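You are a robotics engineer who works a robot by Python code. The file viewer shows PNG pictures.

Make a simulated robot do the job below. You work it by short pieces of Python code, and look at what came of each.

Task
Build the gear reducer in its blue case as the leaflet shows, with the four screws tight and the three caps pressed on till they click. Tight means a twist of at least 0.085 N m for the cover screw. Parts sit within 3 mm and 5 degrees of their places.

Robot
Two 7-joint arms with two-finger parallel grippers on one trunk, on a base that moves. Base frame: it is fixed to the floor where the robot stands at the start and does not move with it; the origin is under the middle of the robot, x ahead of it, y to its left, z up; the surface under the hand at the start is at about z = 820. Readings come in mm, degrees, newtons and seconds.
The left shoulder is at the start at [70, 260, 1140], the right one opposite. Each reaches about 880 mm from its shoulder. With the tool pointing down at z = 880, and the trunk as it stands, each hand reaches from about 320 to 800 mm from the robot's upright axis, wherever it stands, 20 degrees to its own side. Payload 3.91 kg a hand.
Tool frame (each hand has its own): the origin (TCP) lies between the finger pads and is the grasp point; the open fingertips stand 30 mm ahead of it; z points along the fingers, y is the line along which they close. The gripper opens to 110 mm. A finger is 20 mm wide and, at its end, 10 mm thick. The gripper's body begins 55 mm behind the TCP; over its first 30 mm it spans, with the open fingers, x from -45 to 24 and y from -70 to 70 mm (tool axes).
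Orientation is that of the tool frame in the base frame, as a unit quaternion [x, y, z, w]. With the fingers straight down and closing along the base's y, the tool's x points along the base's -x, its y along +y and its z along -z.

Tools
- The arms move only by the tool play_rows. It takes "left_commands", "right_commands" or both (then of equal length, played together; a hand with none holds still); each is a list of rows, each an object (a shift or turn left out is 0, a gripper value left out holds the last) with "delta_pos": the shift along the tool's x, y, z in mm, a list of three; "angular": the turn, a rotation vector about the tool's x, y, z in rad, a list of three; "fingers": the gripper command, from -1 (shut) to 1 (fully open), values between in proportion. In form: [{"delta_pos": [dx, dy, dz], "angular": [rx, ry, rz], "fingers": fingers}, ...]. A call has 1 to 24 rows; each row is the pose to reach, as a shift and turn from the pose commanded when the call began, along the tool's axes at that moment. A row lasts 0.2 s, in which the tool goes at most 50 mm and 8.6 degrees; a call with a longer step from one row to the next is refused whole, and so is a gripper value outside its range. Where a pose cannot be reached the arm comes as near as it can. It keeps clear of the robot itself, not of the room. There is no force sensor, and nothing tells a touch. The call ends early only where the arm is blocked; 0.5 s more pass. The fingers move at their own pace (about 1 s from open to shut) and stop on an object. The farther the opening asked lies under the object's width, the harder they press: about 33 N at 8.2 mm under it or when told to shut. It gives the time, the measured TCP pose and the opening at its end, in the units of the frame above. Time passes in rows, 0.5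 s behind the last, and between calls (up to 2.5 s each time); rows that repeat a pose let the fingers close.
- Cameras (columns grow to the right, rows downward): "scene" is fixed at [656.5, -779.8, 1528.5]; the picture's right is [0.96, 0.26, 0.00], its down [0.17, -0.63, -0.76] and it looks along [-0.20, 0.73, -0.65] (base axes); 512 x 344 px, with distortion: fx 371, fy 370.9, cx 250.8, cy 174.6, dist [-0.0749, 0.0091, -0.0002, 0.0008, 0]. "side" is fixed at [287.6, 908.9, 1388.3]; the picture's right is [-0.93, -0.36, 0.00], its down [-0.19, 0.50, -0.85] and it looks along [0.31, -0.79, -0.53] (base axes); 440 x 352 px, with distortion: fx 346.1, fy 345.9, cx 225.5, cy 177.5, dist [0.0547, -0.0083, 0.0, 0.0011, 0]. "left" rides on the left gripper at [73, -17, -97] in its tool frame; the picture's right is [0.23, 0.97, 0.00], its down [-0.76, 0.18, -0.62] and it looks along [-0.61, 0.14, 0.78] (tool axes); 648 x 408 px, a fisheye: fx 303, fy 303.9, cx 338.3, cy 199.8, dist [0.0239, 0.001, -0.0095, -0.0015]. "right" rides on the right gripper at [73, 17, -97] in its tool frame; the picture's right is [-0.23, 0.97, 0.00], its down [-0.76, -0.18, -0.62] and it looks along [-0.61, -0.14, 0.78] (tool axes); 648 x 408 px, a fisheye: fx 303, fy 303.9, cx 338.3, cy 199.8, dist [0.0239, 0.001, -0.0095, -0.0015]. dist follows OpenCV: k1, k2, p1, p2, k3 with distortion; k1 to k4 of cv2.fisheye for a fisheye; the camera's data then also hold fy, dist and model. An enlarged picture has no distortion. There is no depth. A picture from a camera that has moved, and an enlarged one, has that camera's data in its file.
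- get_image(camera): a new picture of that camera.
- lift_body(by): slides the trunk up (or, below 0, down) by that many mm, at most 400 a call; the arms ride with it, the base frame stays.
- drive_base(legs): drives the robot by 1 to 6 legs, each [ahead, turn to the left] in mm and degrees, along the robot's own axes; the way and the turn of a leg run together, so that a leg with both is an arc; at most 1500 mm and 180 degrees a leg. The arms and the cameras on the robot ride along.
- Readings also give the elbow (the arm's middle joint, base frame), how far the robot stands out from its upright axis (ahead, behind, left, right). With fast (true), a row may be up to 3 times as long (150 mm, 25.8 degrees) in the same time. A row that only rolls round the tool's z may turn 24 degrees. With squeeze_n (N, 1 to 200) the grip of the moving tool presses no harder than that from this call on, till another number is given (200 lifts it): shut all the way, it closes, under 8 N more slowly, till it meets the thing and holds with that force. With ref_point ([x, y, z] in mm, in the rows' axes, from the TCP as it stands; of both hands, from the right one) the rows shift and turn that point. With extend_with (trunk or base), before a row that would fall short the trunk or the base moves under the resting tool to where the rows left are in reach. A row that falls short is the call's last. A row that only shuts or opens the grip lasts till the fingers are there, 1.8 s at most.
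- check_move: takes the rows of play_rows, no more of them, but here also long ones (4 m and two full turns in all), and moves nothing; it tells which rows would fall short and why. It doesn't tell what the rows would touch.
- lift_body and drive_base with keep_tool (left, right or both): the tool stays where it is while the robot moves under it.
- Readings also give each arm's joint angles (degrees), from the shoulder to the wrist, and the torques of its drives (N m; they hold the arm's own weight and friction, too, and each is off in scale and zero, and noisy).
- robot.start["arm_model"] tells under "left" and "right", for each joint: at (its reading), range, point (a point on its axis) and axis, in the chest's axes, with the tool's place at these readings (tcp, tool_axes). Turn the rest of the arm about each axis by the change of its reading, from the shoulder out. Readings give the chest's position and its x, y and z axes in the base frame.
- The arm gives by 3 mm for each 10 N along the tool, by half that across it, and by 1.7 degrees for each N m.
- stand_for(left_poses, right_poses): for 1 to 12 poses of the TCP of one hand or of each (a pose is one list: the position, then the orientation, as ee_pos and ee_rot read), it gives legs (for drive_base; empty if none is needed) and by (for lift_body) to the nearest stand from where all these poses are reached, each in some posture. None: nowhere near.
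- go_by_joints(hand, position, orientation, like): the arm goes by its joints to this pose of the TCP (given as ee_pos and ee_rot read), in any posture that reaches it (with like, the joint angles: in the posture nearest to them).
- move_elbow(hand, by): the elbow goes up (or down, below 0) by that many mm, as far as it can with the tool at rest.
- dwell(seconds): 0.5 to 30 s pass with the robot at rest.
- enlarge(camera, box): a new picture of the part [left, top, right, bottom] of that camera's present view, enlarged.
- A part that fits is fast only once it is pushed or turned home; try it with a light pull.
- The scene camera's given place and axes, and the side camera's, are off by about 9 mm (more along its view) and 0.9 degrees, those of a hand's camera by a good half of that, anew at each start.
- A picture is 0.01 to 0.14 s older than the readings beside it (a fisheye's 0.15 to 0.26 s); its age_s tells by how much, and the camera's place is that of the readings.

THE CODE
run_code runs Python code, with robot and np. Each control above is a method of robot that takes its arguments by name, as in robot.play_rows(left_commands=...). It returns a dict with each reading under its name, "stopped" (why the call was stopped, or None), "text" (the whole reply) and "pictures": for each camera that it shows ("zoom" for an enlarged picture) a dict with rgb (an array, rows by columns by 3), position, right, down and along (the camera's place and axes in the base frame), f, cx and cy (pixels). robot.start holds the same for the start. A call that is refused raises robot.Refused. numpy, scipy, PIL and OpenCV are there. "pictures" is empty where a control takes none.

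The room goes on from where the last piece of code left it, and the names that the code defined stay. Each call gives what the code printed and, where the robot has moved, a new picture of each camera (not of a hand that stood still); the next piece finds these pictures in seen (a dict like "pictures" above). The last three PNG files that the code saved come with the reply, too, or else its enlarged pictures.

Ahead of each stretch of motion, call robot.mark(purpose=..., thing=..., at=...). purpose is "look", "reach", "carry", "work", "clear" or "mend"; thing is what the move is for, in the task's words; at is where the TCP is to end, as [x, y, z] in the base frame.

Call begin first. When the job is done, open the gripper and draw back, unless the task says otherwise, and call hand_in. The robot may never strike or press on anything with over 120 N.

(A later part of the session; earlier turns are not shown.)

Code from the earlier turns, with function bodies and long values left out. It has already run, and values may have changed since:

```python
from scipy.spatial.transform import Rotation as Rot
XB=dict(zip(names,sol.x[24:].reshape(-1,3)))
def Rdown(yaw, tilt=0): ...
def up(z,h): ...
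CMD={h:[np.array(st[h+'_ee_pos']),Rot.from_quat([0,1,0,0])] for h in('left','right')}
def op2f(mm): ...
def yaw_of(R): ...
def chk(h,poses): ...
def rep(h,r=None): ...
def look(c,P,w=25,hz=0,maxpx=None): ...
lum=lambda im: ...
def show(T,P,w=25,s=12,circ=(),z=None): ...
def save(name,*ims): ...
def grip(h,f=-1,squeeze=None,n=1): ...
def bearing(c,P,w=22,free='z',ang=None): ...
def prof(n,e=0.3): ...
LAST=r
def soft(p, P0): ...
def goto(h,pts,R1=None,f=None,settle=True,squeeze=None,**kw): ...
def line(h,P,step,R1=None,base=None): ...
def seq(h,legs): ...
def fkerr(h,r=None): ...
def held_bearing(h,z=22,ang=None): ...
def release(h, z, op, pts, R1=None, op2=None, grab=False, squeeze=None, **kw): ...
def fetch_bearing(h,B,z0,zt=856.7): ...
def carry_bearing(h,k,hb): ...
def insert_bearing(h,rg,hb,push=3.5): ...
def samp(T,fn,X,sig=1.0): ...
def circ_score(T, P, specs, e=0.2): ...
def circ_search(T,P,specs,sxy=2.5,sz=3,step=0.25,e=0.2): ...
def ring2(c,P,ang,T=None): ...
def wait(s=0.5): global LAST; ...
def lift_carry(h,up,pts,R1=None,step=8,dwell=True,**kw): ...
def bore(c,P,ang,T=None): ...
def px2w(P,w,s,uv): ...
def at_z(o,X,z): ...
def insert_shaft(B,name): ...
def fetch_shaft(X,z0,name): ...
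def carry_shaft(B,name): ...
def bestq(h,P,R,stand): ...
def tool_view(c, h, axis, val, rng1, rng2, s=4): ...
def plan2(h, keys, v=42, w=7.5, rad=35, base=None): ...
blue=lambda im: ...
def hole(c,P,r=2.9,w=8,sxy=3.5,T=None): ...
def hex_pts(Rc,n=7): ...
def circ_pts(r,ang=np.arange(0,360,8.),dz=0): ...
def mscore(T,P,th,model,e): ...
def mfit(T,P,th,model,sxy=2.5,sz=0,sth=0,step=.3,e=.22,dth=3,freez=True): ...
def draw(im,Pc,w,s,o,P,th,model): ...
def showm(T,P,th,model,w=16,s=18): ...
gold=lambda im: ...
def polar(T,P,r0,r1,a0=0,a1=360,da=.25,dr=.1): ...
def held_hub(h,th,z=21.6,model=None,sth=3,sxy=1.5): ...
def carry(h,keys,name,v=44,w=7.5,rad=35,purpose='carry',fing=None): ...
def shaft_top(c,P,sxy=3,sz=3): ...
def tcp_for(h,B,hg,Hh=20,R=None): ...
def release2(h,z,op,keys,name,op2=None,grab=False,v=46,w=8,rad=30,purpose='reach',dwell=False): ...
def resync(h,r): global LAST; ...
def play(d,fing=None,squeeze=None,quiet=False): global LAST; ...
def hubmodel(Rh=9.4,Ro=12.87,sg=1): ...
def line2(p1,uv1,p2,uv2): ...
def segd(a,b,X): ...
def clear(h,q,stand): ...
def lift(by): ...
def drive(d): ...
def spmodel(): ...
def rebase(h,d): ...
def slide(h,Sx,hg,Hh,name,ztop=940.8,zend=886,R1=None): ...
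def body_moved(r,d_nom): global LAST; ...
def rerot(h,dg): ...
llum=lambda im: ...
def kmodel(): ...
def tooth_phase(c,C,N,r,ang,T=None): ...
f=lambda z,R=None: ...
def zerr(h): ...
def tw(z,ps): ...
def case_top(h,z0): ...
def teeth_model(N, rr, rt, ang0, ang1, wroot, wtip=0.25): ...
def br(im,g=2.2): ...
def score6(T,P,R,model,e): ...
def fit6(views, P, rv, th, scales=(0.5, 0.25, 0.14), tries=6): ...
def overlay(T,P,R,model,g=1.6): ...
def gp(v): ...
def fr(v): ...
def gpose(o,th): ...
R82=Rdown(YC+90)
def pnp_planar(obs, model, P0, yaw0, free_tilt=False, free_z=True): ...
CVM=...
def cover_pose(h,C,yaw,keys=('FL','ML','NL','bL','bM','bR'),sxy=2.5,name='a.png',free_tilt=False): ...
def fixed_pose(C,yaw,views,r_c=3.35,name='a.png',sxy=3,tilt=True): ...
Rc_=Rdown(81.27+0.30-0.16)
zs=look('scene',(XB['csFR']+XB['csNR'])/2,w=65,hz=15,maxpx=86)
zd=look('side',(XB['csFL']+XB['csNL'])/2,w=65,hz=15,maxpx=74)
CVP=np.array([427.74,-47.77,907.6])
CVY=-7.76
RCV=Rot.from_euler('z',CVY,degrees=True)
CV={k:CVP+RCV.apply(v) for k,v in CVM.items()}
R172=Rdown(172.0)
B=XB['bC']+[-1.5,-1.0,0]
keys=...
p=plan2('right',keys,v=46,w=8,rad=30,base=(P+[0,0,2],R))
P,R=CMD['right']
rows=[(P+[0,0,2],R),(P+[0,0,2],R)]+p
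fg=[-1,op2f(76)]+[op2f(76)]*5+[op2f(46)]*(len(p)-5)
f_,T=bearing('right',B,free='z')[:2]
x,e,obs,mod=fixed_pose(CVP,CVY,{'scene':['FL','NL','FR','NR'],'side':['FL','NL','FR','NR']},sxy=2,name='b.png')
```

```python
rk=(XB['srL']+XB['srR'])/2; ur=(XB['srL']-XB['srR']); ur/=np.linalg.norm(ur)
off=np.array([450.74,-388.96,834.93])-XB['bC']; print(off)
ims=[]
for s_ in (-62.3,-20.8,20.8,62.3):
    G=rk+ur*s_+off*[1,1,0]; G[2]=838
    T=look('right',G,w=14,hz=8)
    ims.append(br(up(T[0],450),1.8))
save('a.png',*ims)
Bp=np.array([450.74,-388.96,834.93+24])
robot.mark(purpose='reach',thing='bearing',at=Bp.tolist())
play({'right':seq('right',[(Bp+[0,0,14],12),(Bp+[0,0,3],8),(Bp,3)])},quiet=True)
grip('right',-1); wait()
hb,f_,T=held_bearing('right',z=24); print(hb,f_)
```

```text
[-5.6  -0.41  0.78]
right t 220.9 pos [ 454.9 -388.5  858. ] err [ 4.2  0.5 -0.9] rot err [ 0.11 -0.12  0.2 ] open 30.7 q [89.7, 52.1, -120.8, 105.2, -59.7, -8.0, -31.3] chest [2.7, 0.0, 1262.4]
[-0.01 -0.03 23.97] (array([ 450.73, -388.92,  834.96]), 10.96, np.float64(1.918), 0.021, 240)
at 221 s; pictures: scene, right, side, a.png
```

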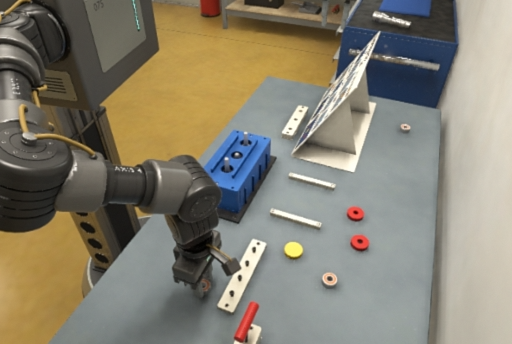

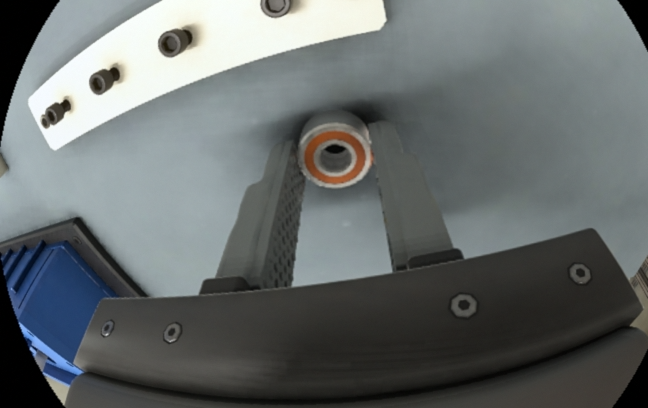

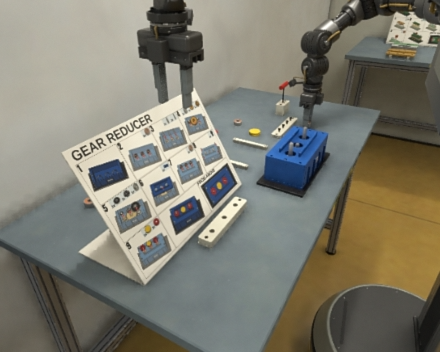

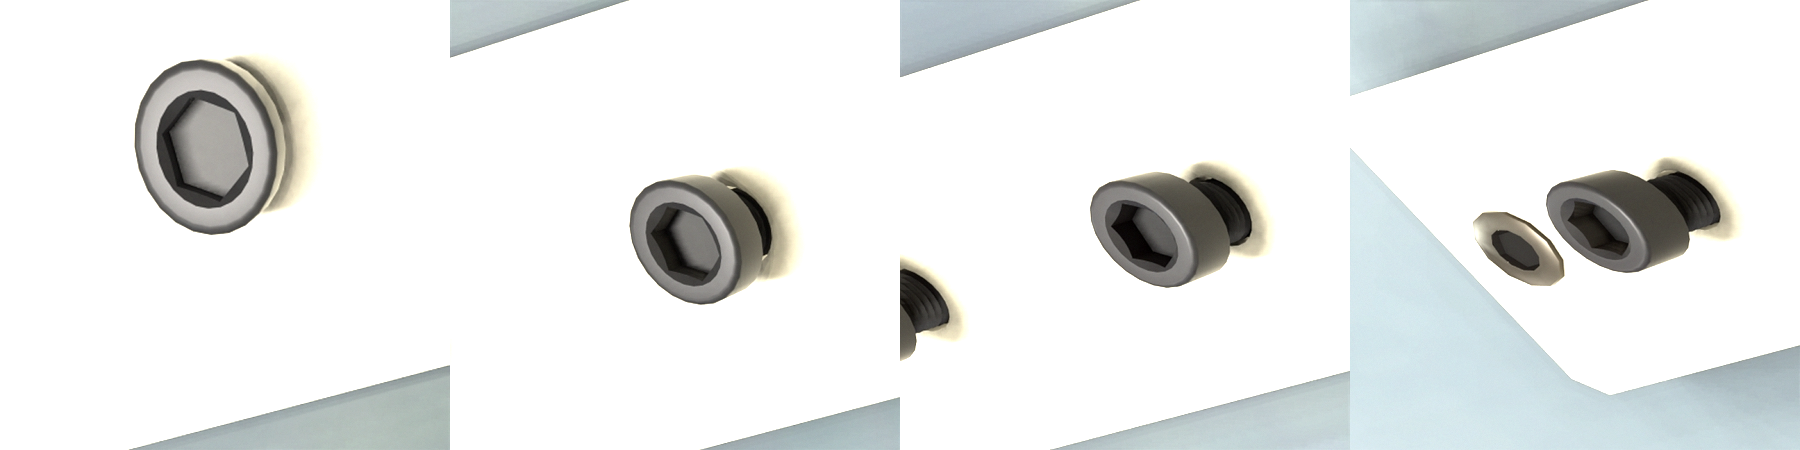

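```python
P=CMD['right'][0]
Pt=np.array([418.8,-97.2,987.])
keys=[(P+[0,0,70],R172),(np.array([435,-240,1005.]),R172),(Pt+[0,0,18],R172),(Pt,R172)]
carry('right',keys,'bearing to the right shaft',v=38,rad=30)
hb,f_,T=held_bearing('right',z=24); print(hb)
def shaft_and_bore(h,k,ztop,ang=None):
    G=CV[k]+[-1.5,0,0]
    T=look(h,G+[0,0,10],w=26,hz=25)
    save('a.png',br(show(T,G,w=26,s=14),1.3),br(show(T,np.array([G[0],G[1],ztop]),w=26,s=14),1.3))
    return T
T=shaft_and_bore('right','bR',940.7)
```

```text
right t 225.3 pos [420.2 -97.3 987.6] err [ 1.4 -0.1  0.6] rot err [ 0.11 -0.12  0.2 ] open 30.7 q [103.1, 13.0, -110.4, 120.1, -68.6, 2.5, 23.1] chest [1.7, 1.0, 1261.5]
[-0.   -0.03 23.96]
at 225 s; pictures: scene, right, side, a.png
```

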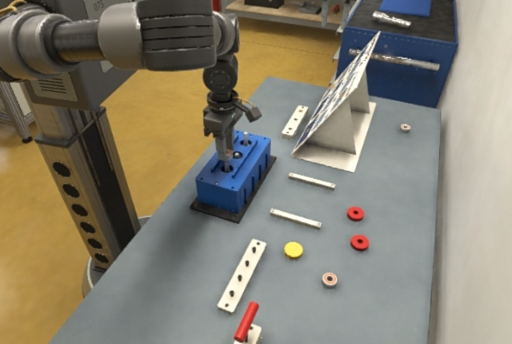

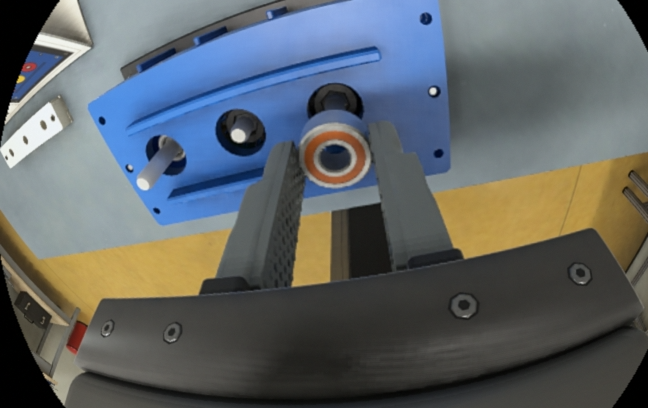

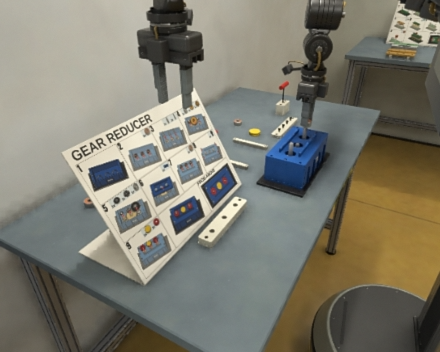

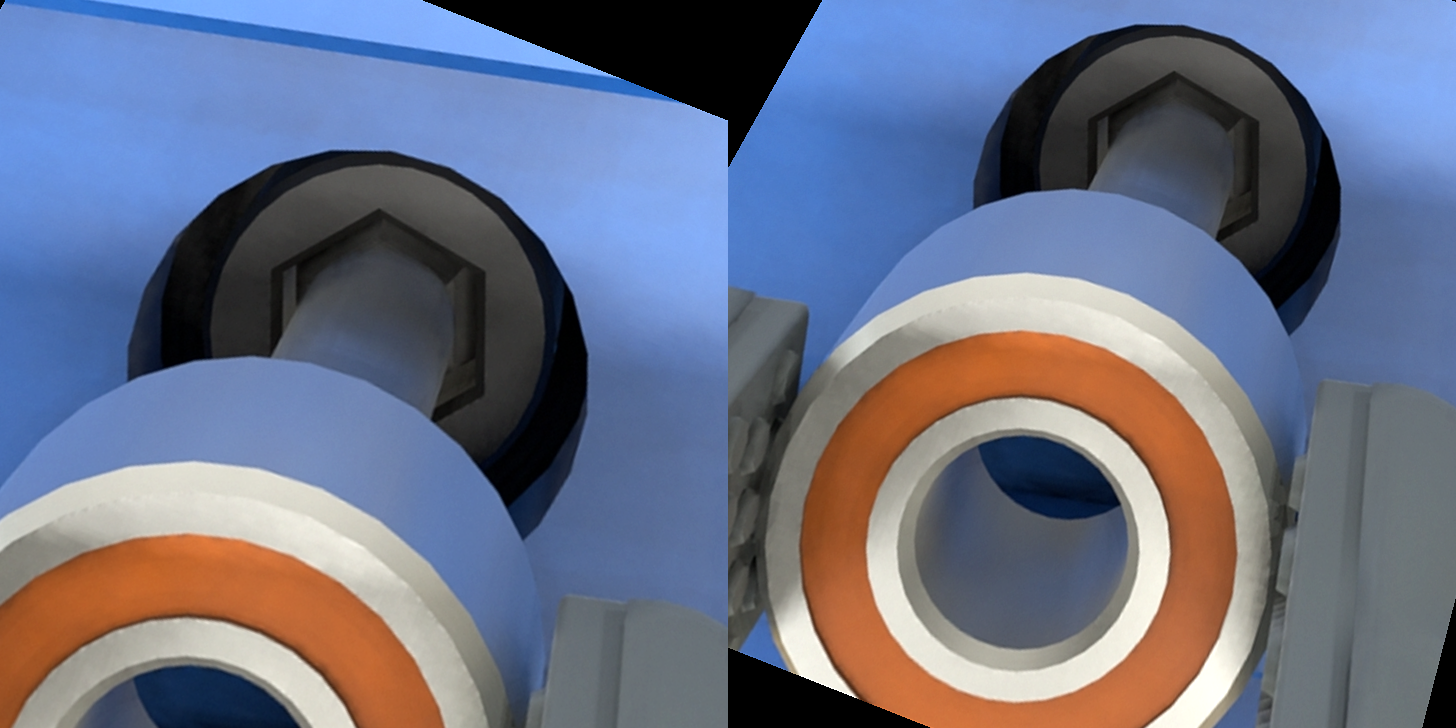

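```python
x,e,obs,mod=cover_pose('right',CVP+[-1.5,0,0],CVY,keys=('FR','MR','NR','FL','NL','bM'),sxy=2.5,free_tilt=True)
print(np.round(x,2),np.round(e,2))
def cvpt(x,k): 
    R=Rot.from_euler('z',x[3],degrees=True)
    if len(x)>4: R=Rot.from_rotvec(np.radians([x[4],x[5],0]))*R
    return x[:3]+R.apply(CVM[k])
x4,e4=pnp_planar(obs,np.array(mod,float),CVP,CVY); print(np.round(x4,2),np.round(e4,2))
print('bore R',cvpt(x,'bR'),cvpt(x4,'bR'))
ims=[]
for k,z in (('bR',940.7),('bM',911.7),('bL',940.7)):
    ob=[]
    for c in ('scene','side'):
        G=CV[k].copy(); G[2]=z
        T=look(c,G,w=11)
        o_=circ_search(T,G,[(4.47,lum,-1,np.arange(0,360,6.))],sxy=3,sz=0,e=0.3) if False else None
        ims.append(show(T,G,w=10,s=14,circ=[(G,4.47)]))
save('b.png',*ims)
```

```text
FR [ 451.56 -160.61  907.6 ] [  3.48   0.   120.  ]
MR [ 409.81 -154.46  907.6 ] [  3.89   0.   119.  ]
NR [ 367.98 -148.31  907.6 ] [  3.48   0.   120.  ]
FL [483.3   53.94 907.6 ] [  3.48   0.   120.  ]
NL [399.76  66.55 907.6 ] [  3.48   0.   120.  ]
bM [427.14 -37.17 907.6 ] [ 16.47   0.03 120.  ]
[426.09 -47.61 908.84  -8.4   -0.02   0.08] [-0.12 -0.03  0.01 -0.05  0.11 -0.07 -0.11 -0.06  0.08  0.06  0.02  0.16]
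[426.07 -47.63 908.82  -8.42] [-0.08 -0.01  0.03 -0.05  0.06 -0.09 -0.11 -0.13  0.06  0.09  0.04  0.18]
bore R [418.78 -97.08 908.87] [418.75 -97.09 908.82]
at 225 s; pictures: a.png, b.png
```

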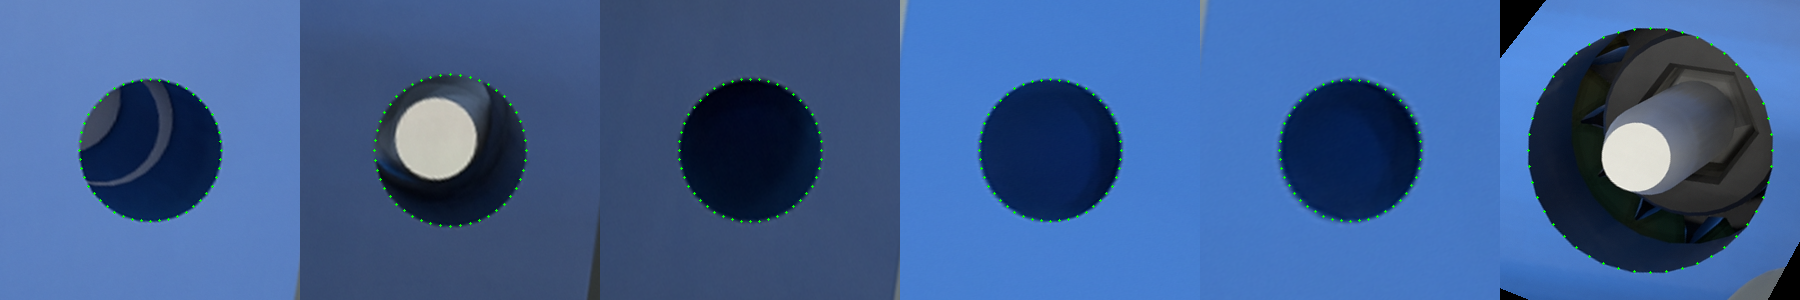

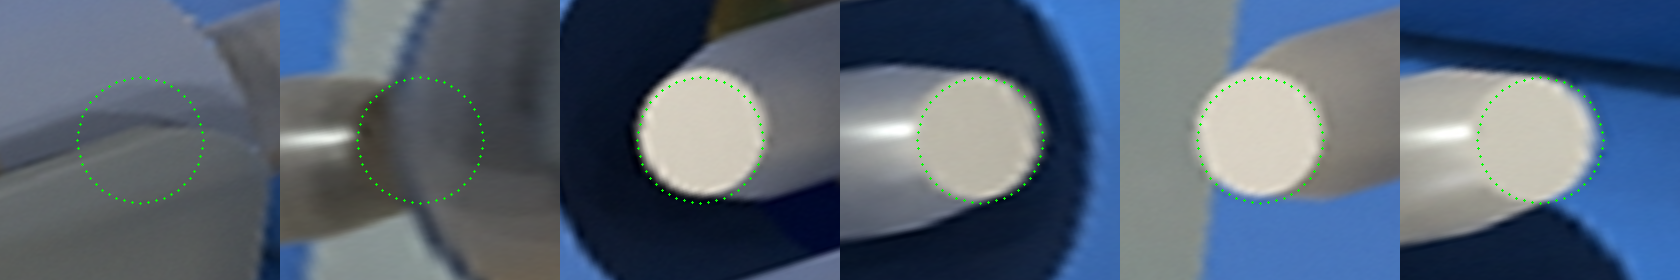

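```python
def bearing_in(h,Bo,long=True,Hh=39.0):
    R=CMD[h][1]
    z0=Bo[2]+Hh   # bottom at cover top
    xy=lambda z: np.array([Bo[0],Bo[1],z])
    zt=Bo[2]+(33.1 if long else 4.1)+Hh
    legs=[(xy(zt+2),5),(xy(zt-6),4)]
    if long: legs+=[(xy(z0+3),9)]
    legs+=[(xy(z0-3),2.5),(xy(Bo[2]+30.4),3)]
    robot.mark(purpose='work',thing='push the bearing into the cover',at=xy(Bo[2]+30.4).tolist())
    play({h:seq(h,legs)},quiet=True); wait(); rep(h)
bearing_in('right',np.array([418.78,-97.08,908.85]))
hb,f_,T=held_bearing('right',z=24); print(hb,f_)
C1=x[:3].copy()
x,e,obs,mod=cover_pose('right',C1,-8.4,keys=('FR','MR','NR','FL','NL'),sxy=2.5)
print(np.round(x,2),np.round(e,2),cvpt(x,'bR'))
save('b.png',br(show(T,np.array(f_[0]),w=24,s=14),1.3))
```

```text
right t 228.4 pos [421.1 -97.4 939.4] err [ 2.3 -0.3  0.1] rot err [ 0.11 -0.12  0.2 ] open 30.7 q [97.3, 12.1, -113.3, 116.9, -67.3, -3.2, 20.5] chest [1.7, 0.9, 1261.5]
[-0.01 -0.02 23.92] (array([418.77, -97.05, 915.33]), 10.96, np.float64(1.934), 0.02, 189)
FR [ 451.56 -160.6   908.84] [  3.43   0.   120.  ]
MR [ 410.48 -154.55  908.84] [  3.83   0.   113.  ]
NR [ 369.33 -148.49  908.84] [  3.43   0.   120.  ]
FL [482.8   50.54 908.84] [  3.43   0.   120.  ]
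NL [400.55  63.01 908.84] [  3.43   0.   120.  ]
[425.61 -48.26 907.86  -8.41] [-0.08  0.02  0.04 -0.02  0.08 -0.06 -0.09 -0.12  0.05  0.17] [418.3  -97.73 907.86]
at 228 s; pictures: scene, right, side, a.png, b.png
```

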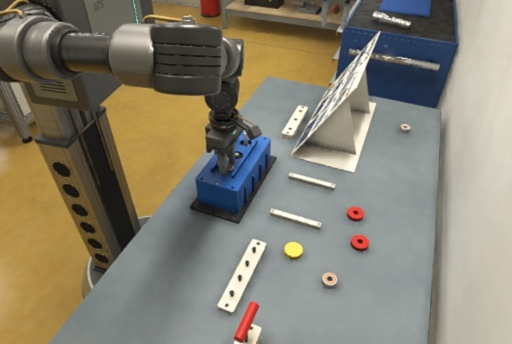

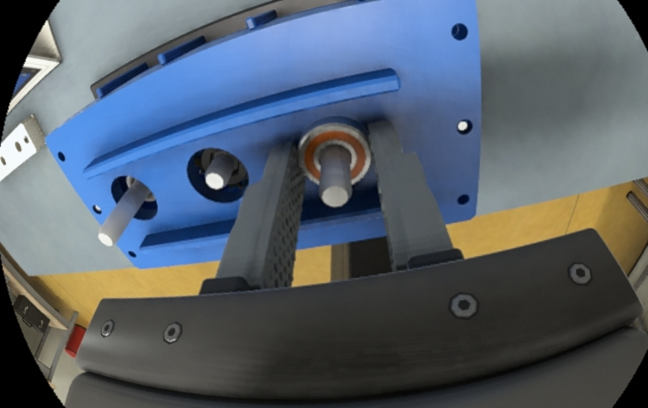

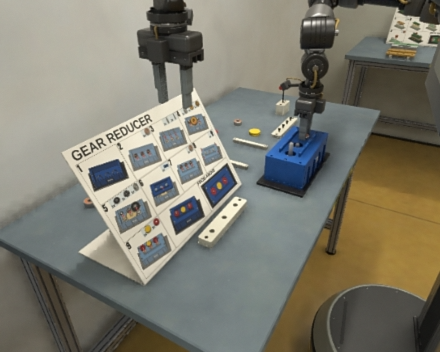

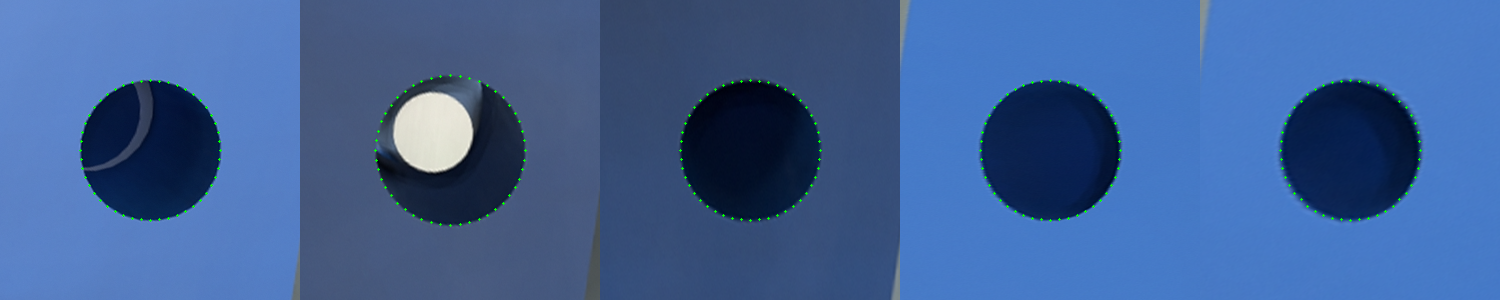

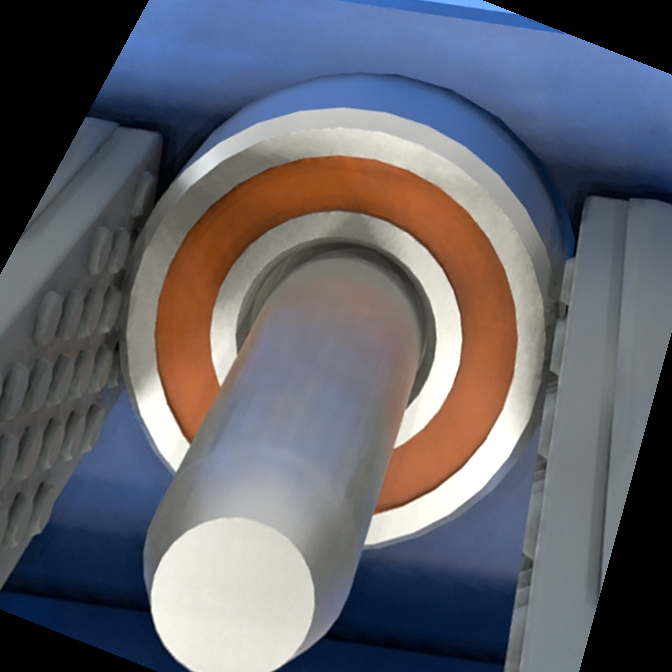

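```python
P,R=CMD['right']
P1=P+[-0.4,-0.5,-2.4]
robot.mark(purpose='work',thing='push the bearing home',at=P1.tolist())
play({'right':[(P+[-0.2,-0.25,-1.4],R),(P1,R)]},quiet=True); wait()
hb,f_,T=held_bearing('right',z=24); print(hb,f_)
x,e,obs,mod=cover_pose('right',x[:3],-8.4,keys=('FR','MR','NR','FL','NL'),sxy=2.5)
print(np.round(x,2),np.round(e,2),cvpt(x,'bR'))
st=(250,0,0,1260)
for P_ in [(897,334,858),(897,334,900),(890,334,1000),(870,330,1168)]:
    for yw in (82,110,140):
        b=bestq('left',np.array(P_,float),Rdown(yw),st); print(P_,yw,b, [np.round(clear('left',np.array(q[1],float),st)) for q in b] if b else None)
for P_ in [(712,-305,858),(712,-305,1000)]: print(P_,bestq('right',np.array(P_,float),R172,st))
```

```text
[-0.01 -0.02 23.9 ] (array([418.38, -97.56, 912.95]), 10.96, np.float64(1.935), 0.021, 190)
FR [ 451.43 -160.71  907.86] [  3.4   0.  120. ]
MR [ 410.72 -154.73  907.86] [  3.79   0.   111.  ]
NR [ 369.94 -148.75  907.86] [  3.4   0.  120. ]
FL [482.3   48.55 907.86] [  3.4   0.  120. ]
NL [400.78  60.92 907.86] [  3.4   0.  120. ]
[425.19 -48.73 905.86  -8.39] [-0.08  0.02  0.04 -0.02  0.09 -0.06 -0.09 -0.13  0.05  0.19] [417.9  -98.19 905.86]
Traceback (most recent call last):
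  File "code120", line 11, in <module>
    b=bestq('left',np.array(P_,float),Rdown(yw),st); print(P_,yw,b, [np.round(clear('left',np.array(q[1],float),st)) for q in b] if b else None)
                                                                     ~~~~~~~~^^^^^^^^^^^^^^^^^^^^^^^^^^^^^^^^^^^^^^^
TypeError: loop of ufunc does not support argument 0 of type dict which has no callable rint method
at 230 s; pictures: scene, side, a.png
```

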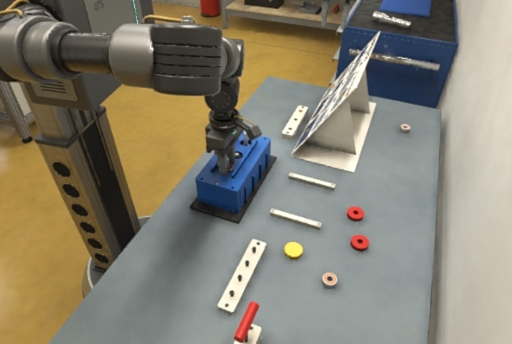

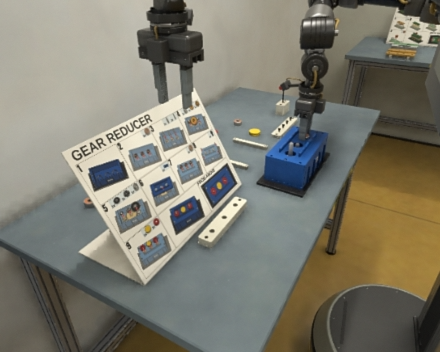

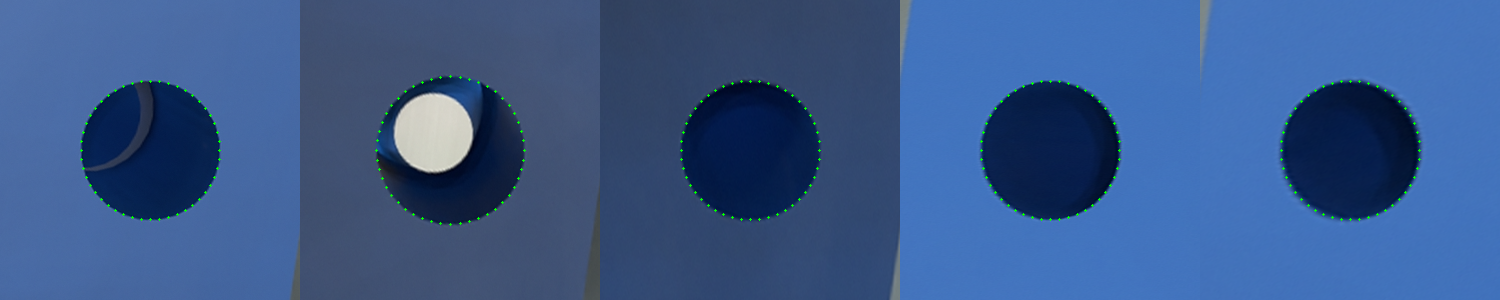

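```python
G=cvpt(x,'bM'); T=look('right',G,w=22,hz=8); 
o=T[0]['position']; print(o,G)
ims=[]
for dz in (8,):
    G2=G-[0,0,dz]
    ims.append(br(show(T,G,w=21,s=20,circ=[(G,16.35)]),2.0))
    ims.append(br(show(T,G2,w=21,s=20,circ=[(G2,16.35)]),2.0))
save('a.png',*ims)
st=(250,0,0,1260)
for P_ in [(897,334,858),(897,334,900),(890,334,1000),(870,330,1168)]:
    for yw in (82,125):
        b=bestq('left',np.array(P_,float),Rdown(yw),st); print(P_,yw,b, [clear('left',np.array(q[1],float),st) for q in b[:1]] if b else None)
for P_ in [(712,-305,858),(712,-305,1000)]: print(P_,bestq('right',np.array(P_,float),R172,st))
```

```text
[ 478.94 -122.51 1021.62] [426.62 -39.08 905.86]
(897, 334, 858) 82 [(20, [87, 21, -125, 51, -58, 20, -151]), (12, [51, 3, -11, 43, 70, -102, 16])] [{'upper': np.float64(88.21670393352187), 'fore': np.float64(46.166149666585355), 'w5': np.float64(92.4832944155904), 'w6': np.float64(88.07801316149636), 'hand': np.float64(58.148443198257795), 'cam': np.float64(126.60909081618311)}]
(897, 334, 858) 125 [(23, [86, 21, -123, 50, -59, 18, -110]), (12, [50, 4, -11, 44, 69, -102, 59])] [{'upper': np.float64(83.46604904076673), 'fore': np.float64(42.62842786904021), 'w5': np.float64(93.18508629260339), 'w6': np.float64(87.63866321874713), 'hand': np.float64(67.98784759342033), 'cam': np.float64(178.04316552051537)}]
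(897, 334, 900) 82 [(21, [92, 23, -125, 56, -61, 20, -150]), (3, [43, 5, 4, 67, 1, -111, 74])] [{'upper': np.float64(118.79423242511095), 'fore': np.float64(78.2345156660646), 'w5': np.float64(105.47351179999401), 'w6': np.float64(93.85246392231059), 'hand': np.float64(63.832914442757684), 'cam': np.float64(132.14679811241297)}]
(897, 334, 900) 125 [(21, [92, 23, -125, 56, -61, 20, -107]), (3, [43, 4, 5, 67, 0, -111, 118])] [{'upper': np.float64(118.79423242511095), 'fore': np.float64(78.2345156660646), 'w5': np.float64(105.47351179999401), 'w6': np.float64(93.85246392231059), 'hand': np.float64(73.32390968123588), 'cam': np.float64(183.66909907407916)}]
(890, 334, 1000) 82 [(18, [105, 25, -128, 66, -65, 25, -146]), (-8, [-73, 155, 47, 67, -62, 26, -144])] [{'upper': np.float64(197.3141332396006), 'fore': np.float64(159.18698152440643), 'w5': np.float64(162.4834248075708), 'w6': np.float64(126.14673297127402), 'hand': np.float64(75.19220456377207), 'cam': np.float64(142.85705182425156)}]
(890, 334, 1000) 125 [(18, [105, 25, -128, 66, -65, 25, -103]), (-8, [-74, 155, 49, 67, -63, 26, -102])] [{'upper': np.float64(197.3141332396006), 'fore': np.float64(159.18698152440643), 'w5': np.float64(162.4834248075708), 'w6': np.float64(126.14673297127402), 'hand': np.float64(84.70874726558615), 'cam': np.float64(194.64563377761252)}]
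(870, 330, 1168) 82 [(10, [125, 22, -135, 69, -73, 40, -147]), (-8, [-60, 155, 57, 65, -85, 32, -154])] [{'upper': np.float64(304.4173327669691), 'fore': np.float64(295.9905598096687), 'w5': np.float64(292.4657323432241), 'w6': np.float64(253.31497057803512), 'hand': np.float64(153.59171794237037), 'cam': np.float64(213.06387769887257)}]
(870, 330, 1168) 125 [(10, [125, 22, -136, 70, -72, 40, -104]), (-8, [-59, 155, 57, 65, -84, 32, -110])] [{'upper': np.float64(304.1632192479698), 'fore': np.float64(291.57593741208126), 'w5': np.float64(286.645796498928), 'w6': np.float64(247.9821658238207), 'hand': np.float64(152.98631986005972), 'cam': np.float64(243.77633836324588)}]
(712, -305, 858) [(22, [88, 41, -119, 107, -61, -9, -18]), (-8, [-74, 154, 23, 109, -29, -2, -8])]
(712, -305, 1000) [(13, [117, 38, -133, 118, -57, 7, -8]), (4, [-60, 142, 43, 118, -55, 7, -7])]
at 230 s; pictures: a.png
```

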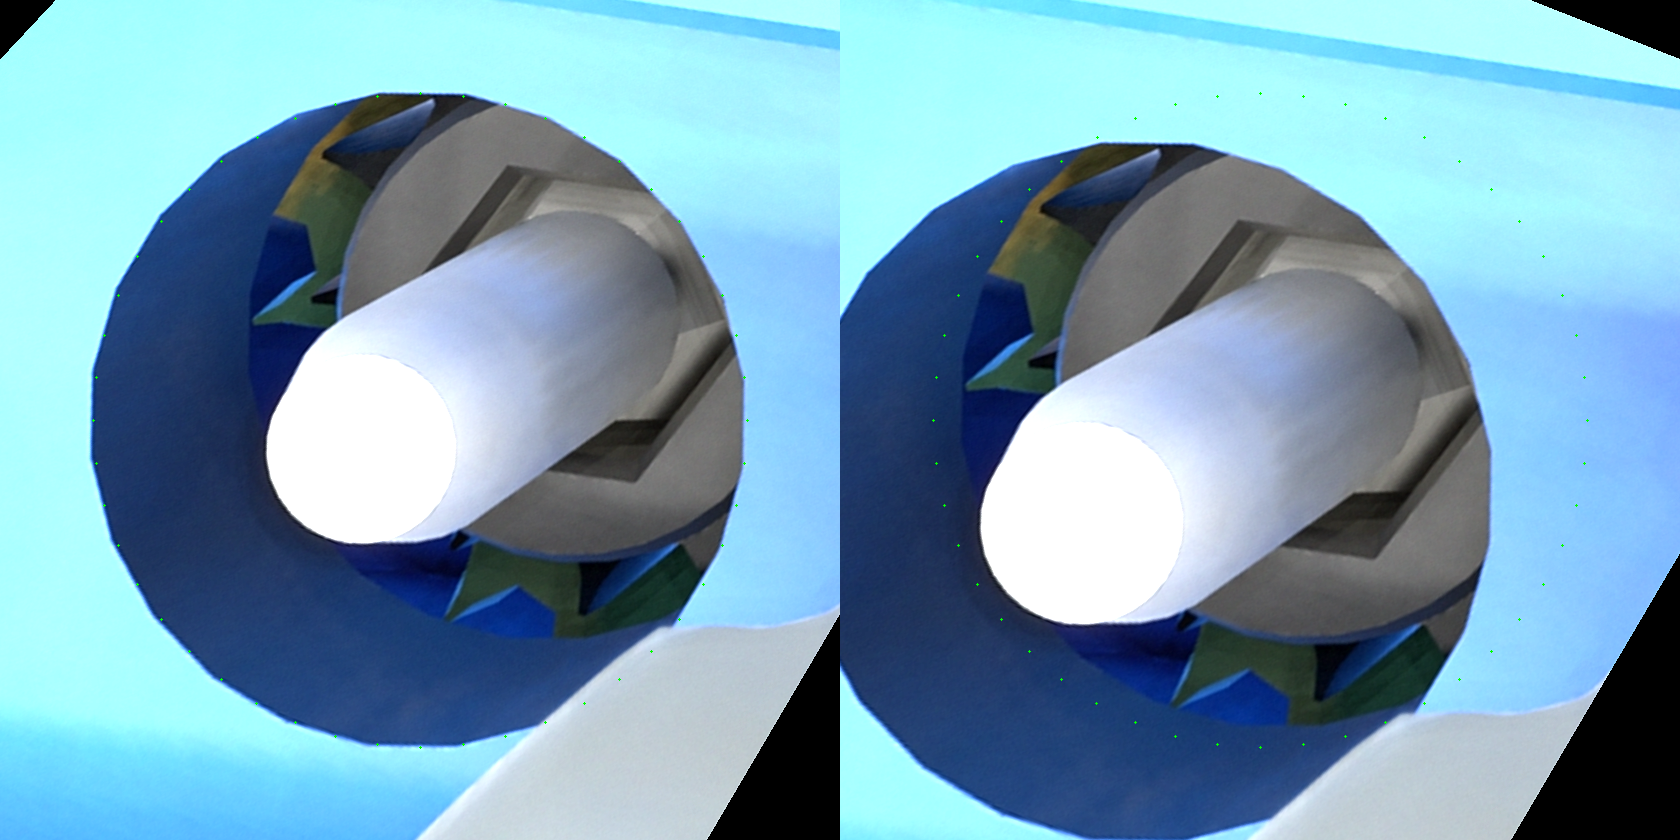

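```python
P,R=CMD['right']
robot.mark(purpose='clear',thing='bearing',at=(P+[0,0,2.2]).tolist())
play({'right':[(P+[0,0,2.2],R),(P+[0,0,2.2],R)]},{'right':[-1,op2f(42)]},quiet=True); wait()
hb,f_,T=held_bearing('right',z=25); print(hb,f_)
x,e,obs,mod=cover_pose('right',x[:3]+[0,0,2],-8.4,keys=('FR','MR','NR','FL','NL'),sxy=2.5)
print(np.round(x,2),np.round(e,2),cvpt(x,'bR'))
save('b.png',br(show(T,np.array(f_[0]),w=24,s=14),1.3))
```

```text
[-0.46  0.17 27.09] (array([417.9 , -97.69, 911.96]), 10.96, np.float64(1.933), 0.021, 189)
FR [ 450.86 -161.16  907.86] [  3.44   0.   120.  ]
MR [ 409.67 -155.11  907.86] [  3.84   0.   113.  ]
NR [ 368.43 -149.07  907.86] [  3.43   0.   120.  ]
FL [482.06  50.75 907.86] [  3.44   0.   120.  ]
NL [399.54  63.13 907.86] [  3.44   0.   120.  ]
[424.95 -48.71 907.25  -8.37] [-0.12  0.01  0.03 -0.02  0.12 -0.06 -0.09 -0.07  0.06  0.15] [417.67 -98.18 907.25]
at 231 s; pictures: scene, right, side, a.png, b.png
```

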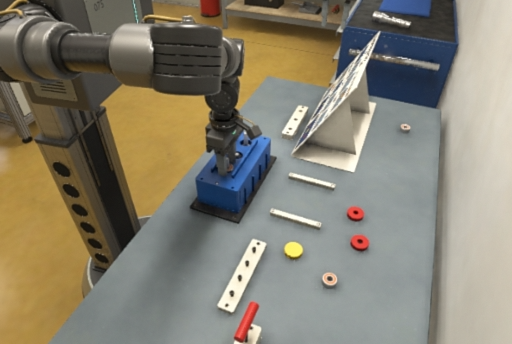

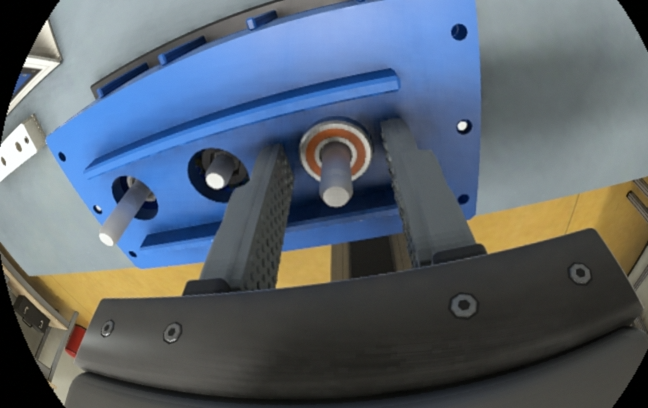

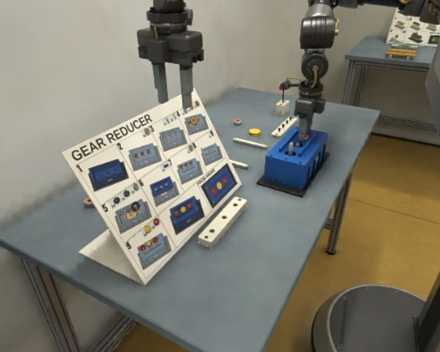

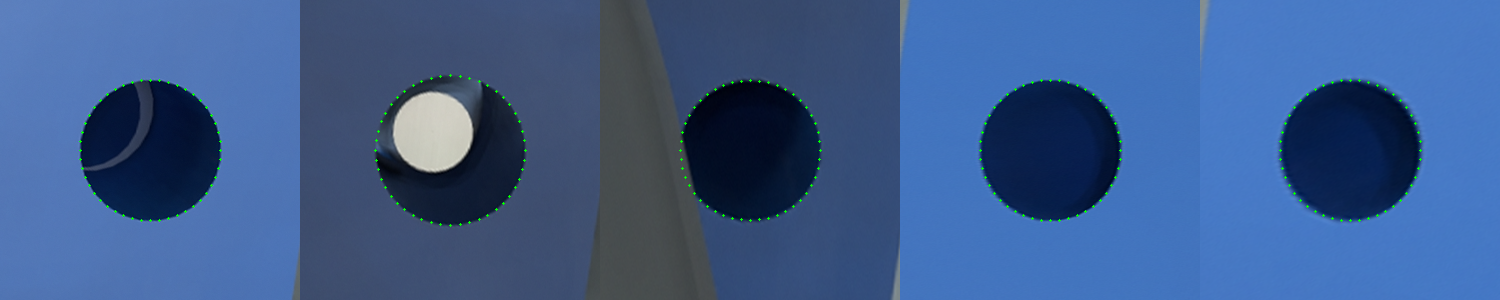

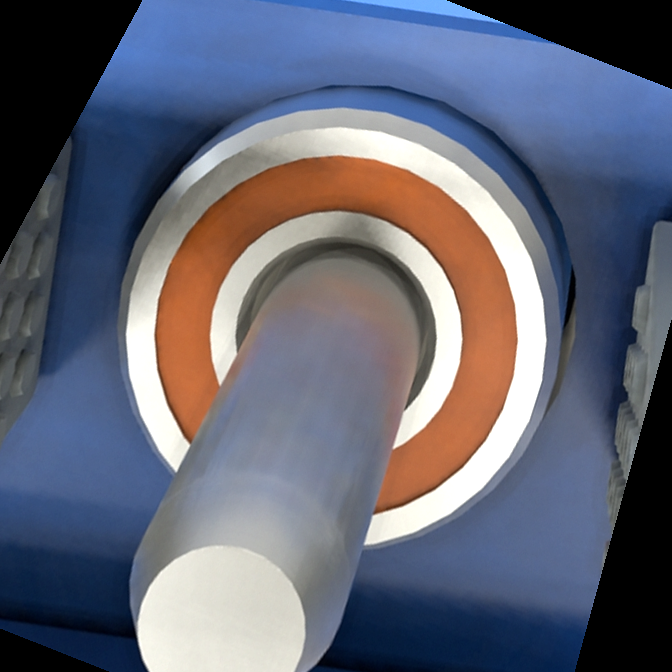

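```python
P,R=CMD['right']
Pe=np.array([712.4-250-4,-305.1-0.5,895.])
keys=[(P+[0,0,55],R172),(np.array([440,-200,990.]),R172),(Pe+[0,0,30],R172),(Pe,R172)]
p=plan2('right',keys,v=44,w=8,rad=28)
print(len(p),chk('right',p)); print(np.round([q[0] for q in p]))
robot.mark(purpose='reach',thing='bearing',at=[712.,-305.,895.])
play({'right':p},{'right':[op2f(42)]*4+[op2f(46)]*(len(p)-4)},quiet=True)
drive(250)
rep('right'); rep('left'); print(CMD['right'][0],CMD['left'][0],LAST['robot x, y, heading'])
```

```text
10 every row is in reach
[[ 418.  -98.  952.]
 [ 419.  -99.  979.]
 [ 426. -134.  993.]
 [ 435. -177.  991.]
 [ 443. -218.  979.]
 [ 450. -255.  956.]
 [ 456. -290.  934.]
 [ 458. -305.  911.]
 [ 458. -306.  898.]
 [ 458. -306.  895.]]
left by chest [ 868.6  330.1 1166.9] read [ 866.3  334.  1167.8] -> [ 867.11  332.63 1168.  ] turn 0.0
right by chest [ 707.  -305.5  893.9] read [ 710.6 -304.7  894. ] -> [ 709.34 -304.98  895.  ] turn 0.0
[250.8, -1.2, -0.0] None
right t 235.3 pos [ 710.6 -304.7  894. ] err [ 1.3  0.3 -1. ] rot err [ 0.11 -0.12  0.32] open 45.9 q [95.2, 41.5, -121.6, 111.6, -62.2, -6.5, -14.8] chest [251.1, 0.5, 1261.1]
left t 235.3 pos [ 866.3  334.  1167.8] err [-0.8  1.4 -0.2] rot err [-0.06  0.25  0.08] open 45.5 q [124.7, 23.9, -133.1, 70.7, -75.4, 38.6, -148.2] chest [251.1, 0.5, 1261.1]
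[ 709.34 -304.98  895.  ] [ 867.11  332.63 1168.  ] [250.8, -1.2, -0.0]
at 235 s; pictures: scene, right, left, side
```

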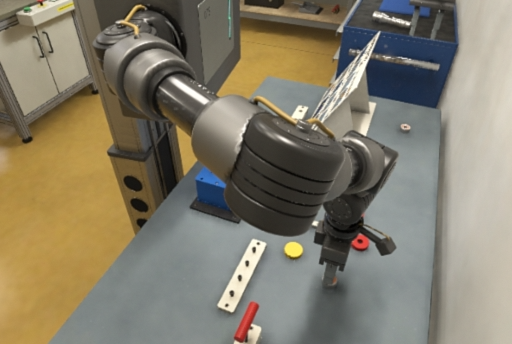

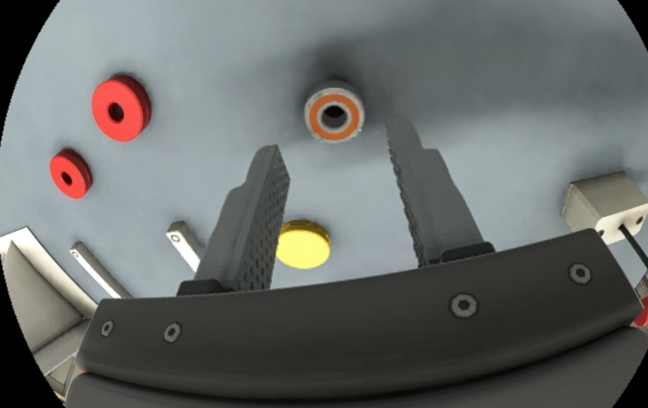

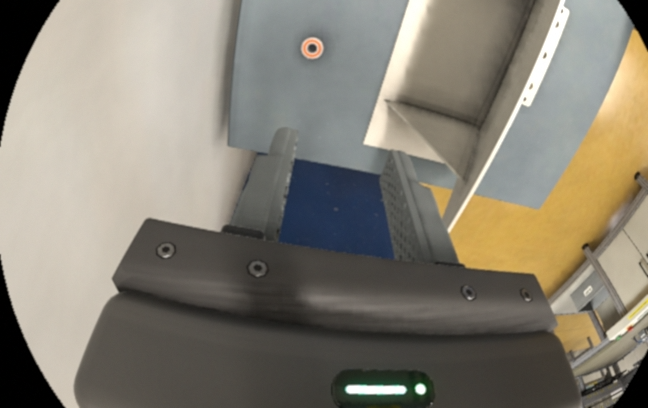

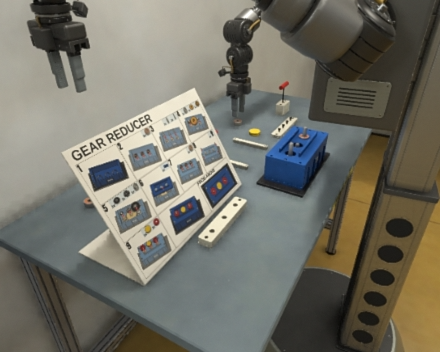

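```python
wait()
fR,T=bearing('right',XB['bE']+[-1,0,0.5],free='z')[:2]; print(fR)
fL,T2=bearing('left',XB['bF']+[0,0,0.3],free='r')[:2]; print(fL)
BL_=np.array(fL[0])
keys=[(np.array([BL_[0],BL_[1],1040.]),R82),(np.array([BL_[0],BL_[1],892.]),R82)]
p=plan2('left',keys,v=42,w=8,rad=60)
print(len(p),chk('left',p))
robot.mark(purpose='reach',thing='bearing',at=[float(BL_[0]),float(BL_[1]),892.])
play({'left':p},quiet=True); wait(); rep('left'); rep('right')
fL,T2=bearing('left',BL_,free='z')[:2]; print(fL)
fR,T=bearing('right',np.array(fR[0]),free='z')[:2]; print(fR)
save('a.png',show(T,np.array(fR[0]),w=22,s=10,circ=[(np.array(fR[0]),fR[1])]),show(T2,np.array(fL[0]),w=22,s=10,circ=[(np.array(fL[0]),fL[1])]))
```

```text
(array([ 712.01, -305.43,  834.75]), 12.897, 0.004522798211751179, 120)
(array([900.51, 336.42, 834.5 ]), np.float64(12.870376705768573), 0.001144952100203156, 120)
10 every row is in reach
left t 238.7 pos [897.2 337.2 892.7] err [-3.3  0.8  0.7] rot err [-0.06  0.25  0.08] open 45.5 q [92.4, 21.8, -130.2, 55.7, -57.1, 23.0, -147.9] chest [248.7, -0.3, 1263.4]
right t 238.7 pos [ 708.9 -304.9  894.4] err [-0.4  0.1 -0.6] rot err [ 0.1  -0.24  0.32] open 45.9 q [94.9, 41.5, -121.6, 111.4, -62.0, -6.7, -15.0] chest [248.7, -0.3, 1263.4]
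(array([900.83, 335.85, 833.42]), 12.897, 0.0036922966290209537, 120)
(array([ 711.32, -305.41,  834.96]), 12.897, 0.00593293508044513, 120)
at 239 s; pictures: scene, left, side, a.png
```

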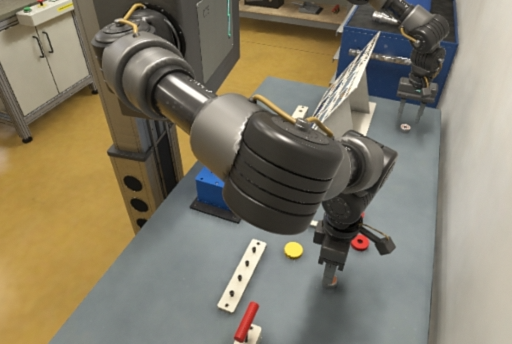

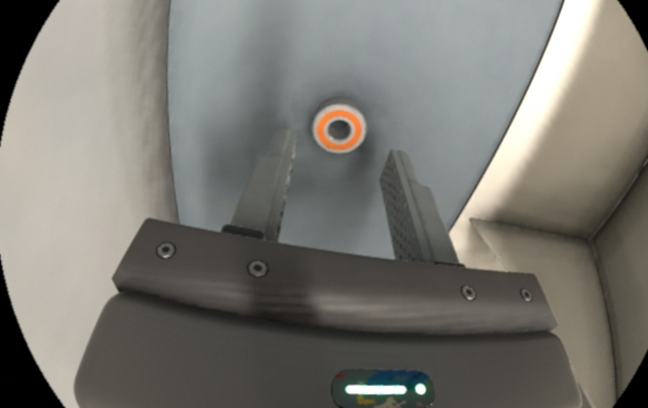

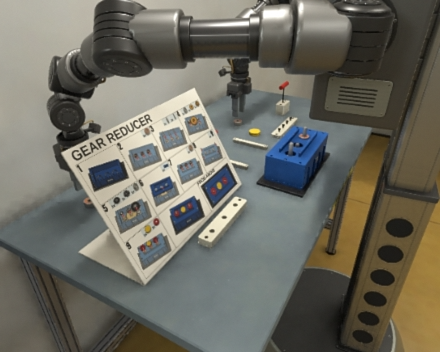

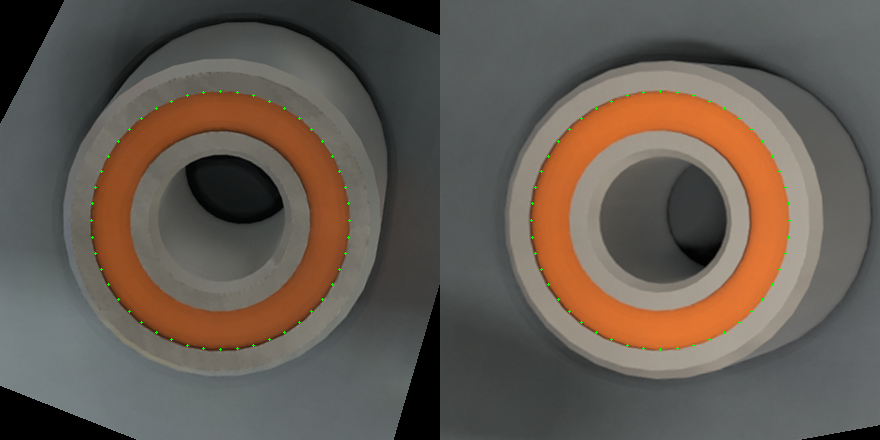

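```python
Pr=np.array(fR[0])+[0,0,24.3]; Pl=np.array(fL[0])+[0,0,24.3]
robot.mark(purpose='reach',thing='the last two bearings',at=Pr.tolist())
def dn(h,Pg):
    P0_,R_=CMD[h]; d=P0_-Pg
    return [(Pg+d*np.array([f_,f_,g_]),R_) for f_,g_ in ((0.4,0.72),(0,0.4),(0,0.14),(0,0.03),(0,0))]
play({'right':dn('right',Pr),'left':dn('left',Pl)},quiet=True)
play({'right':[tuple(CMD['right'])],'left':[tuple(CMD['left'])]},{'right':[-1],'left':[-1]},quiet=True); wait()
rep('right'); rep('left')
hbR,f_,T=held_bearing('right',z=24.3); print(hbR,f_)
hbL,f_,T=held_bearing('left',z=24.3); print(hbL,f_)
```

```text
right t 241.6 pos [ 712.1 -304.7  859.2] err [ 0.8  0.7 -0.1] rot err [ 0.11 -0.12  0.32] open 31.2 q [90.2, 40.3, -122.1, 107.2, -59.0, -9.0, -17.9] chest [248.6, -0.3, 1263.4]
left t 241.6 pos [896.9 336.2 859.1] err [-3.9  0.4  1.4] rot err [-0.06  0.25  0.08] open 30.8 q [88.2, 20.2, -131.1, 51.3, -54.4, 23.3, -148.6] chest [248.6, -0.3, 1263.4]
[-0.19 -0.02 24.22] (array([ 711.14, -305.36,  835.04]), 10.96, np.float64(1.94), 0.02, 240)
[ 0.22  0.08 23.82] (array([900.72, 335.64, 833.89]), 10.96, np.float64(1.908), 0.021, 240)
at 242 s; pictures: scene, right, left, side, 818_zoom.png, 819_zoom.png
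```

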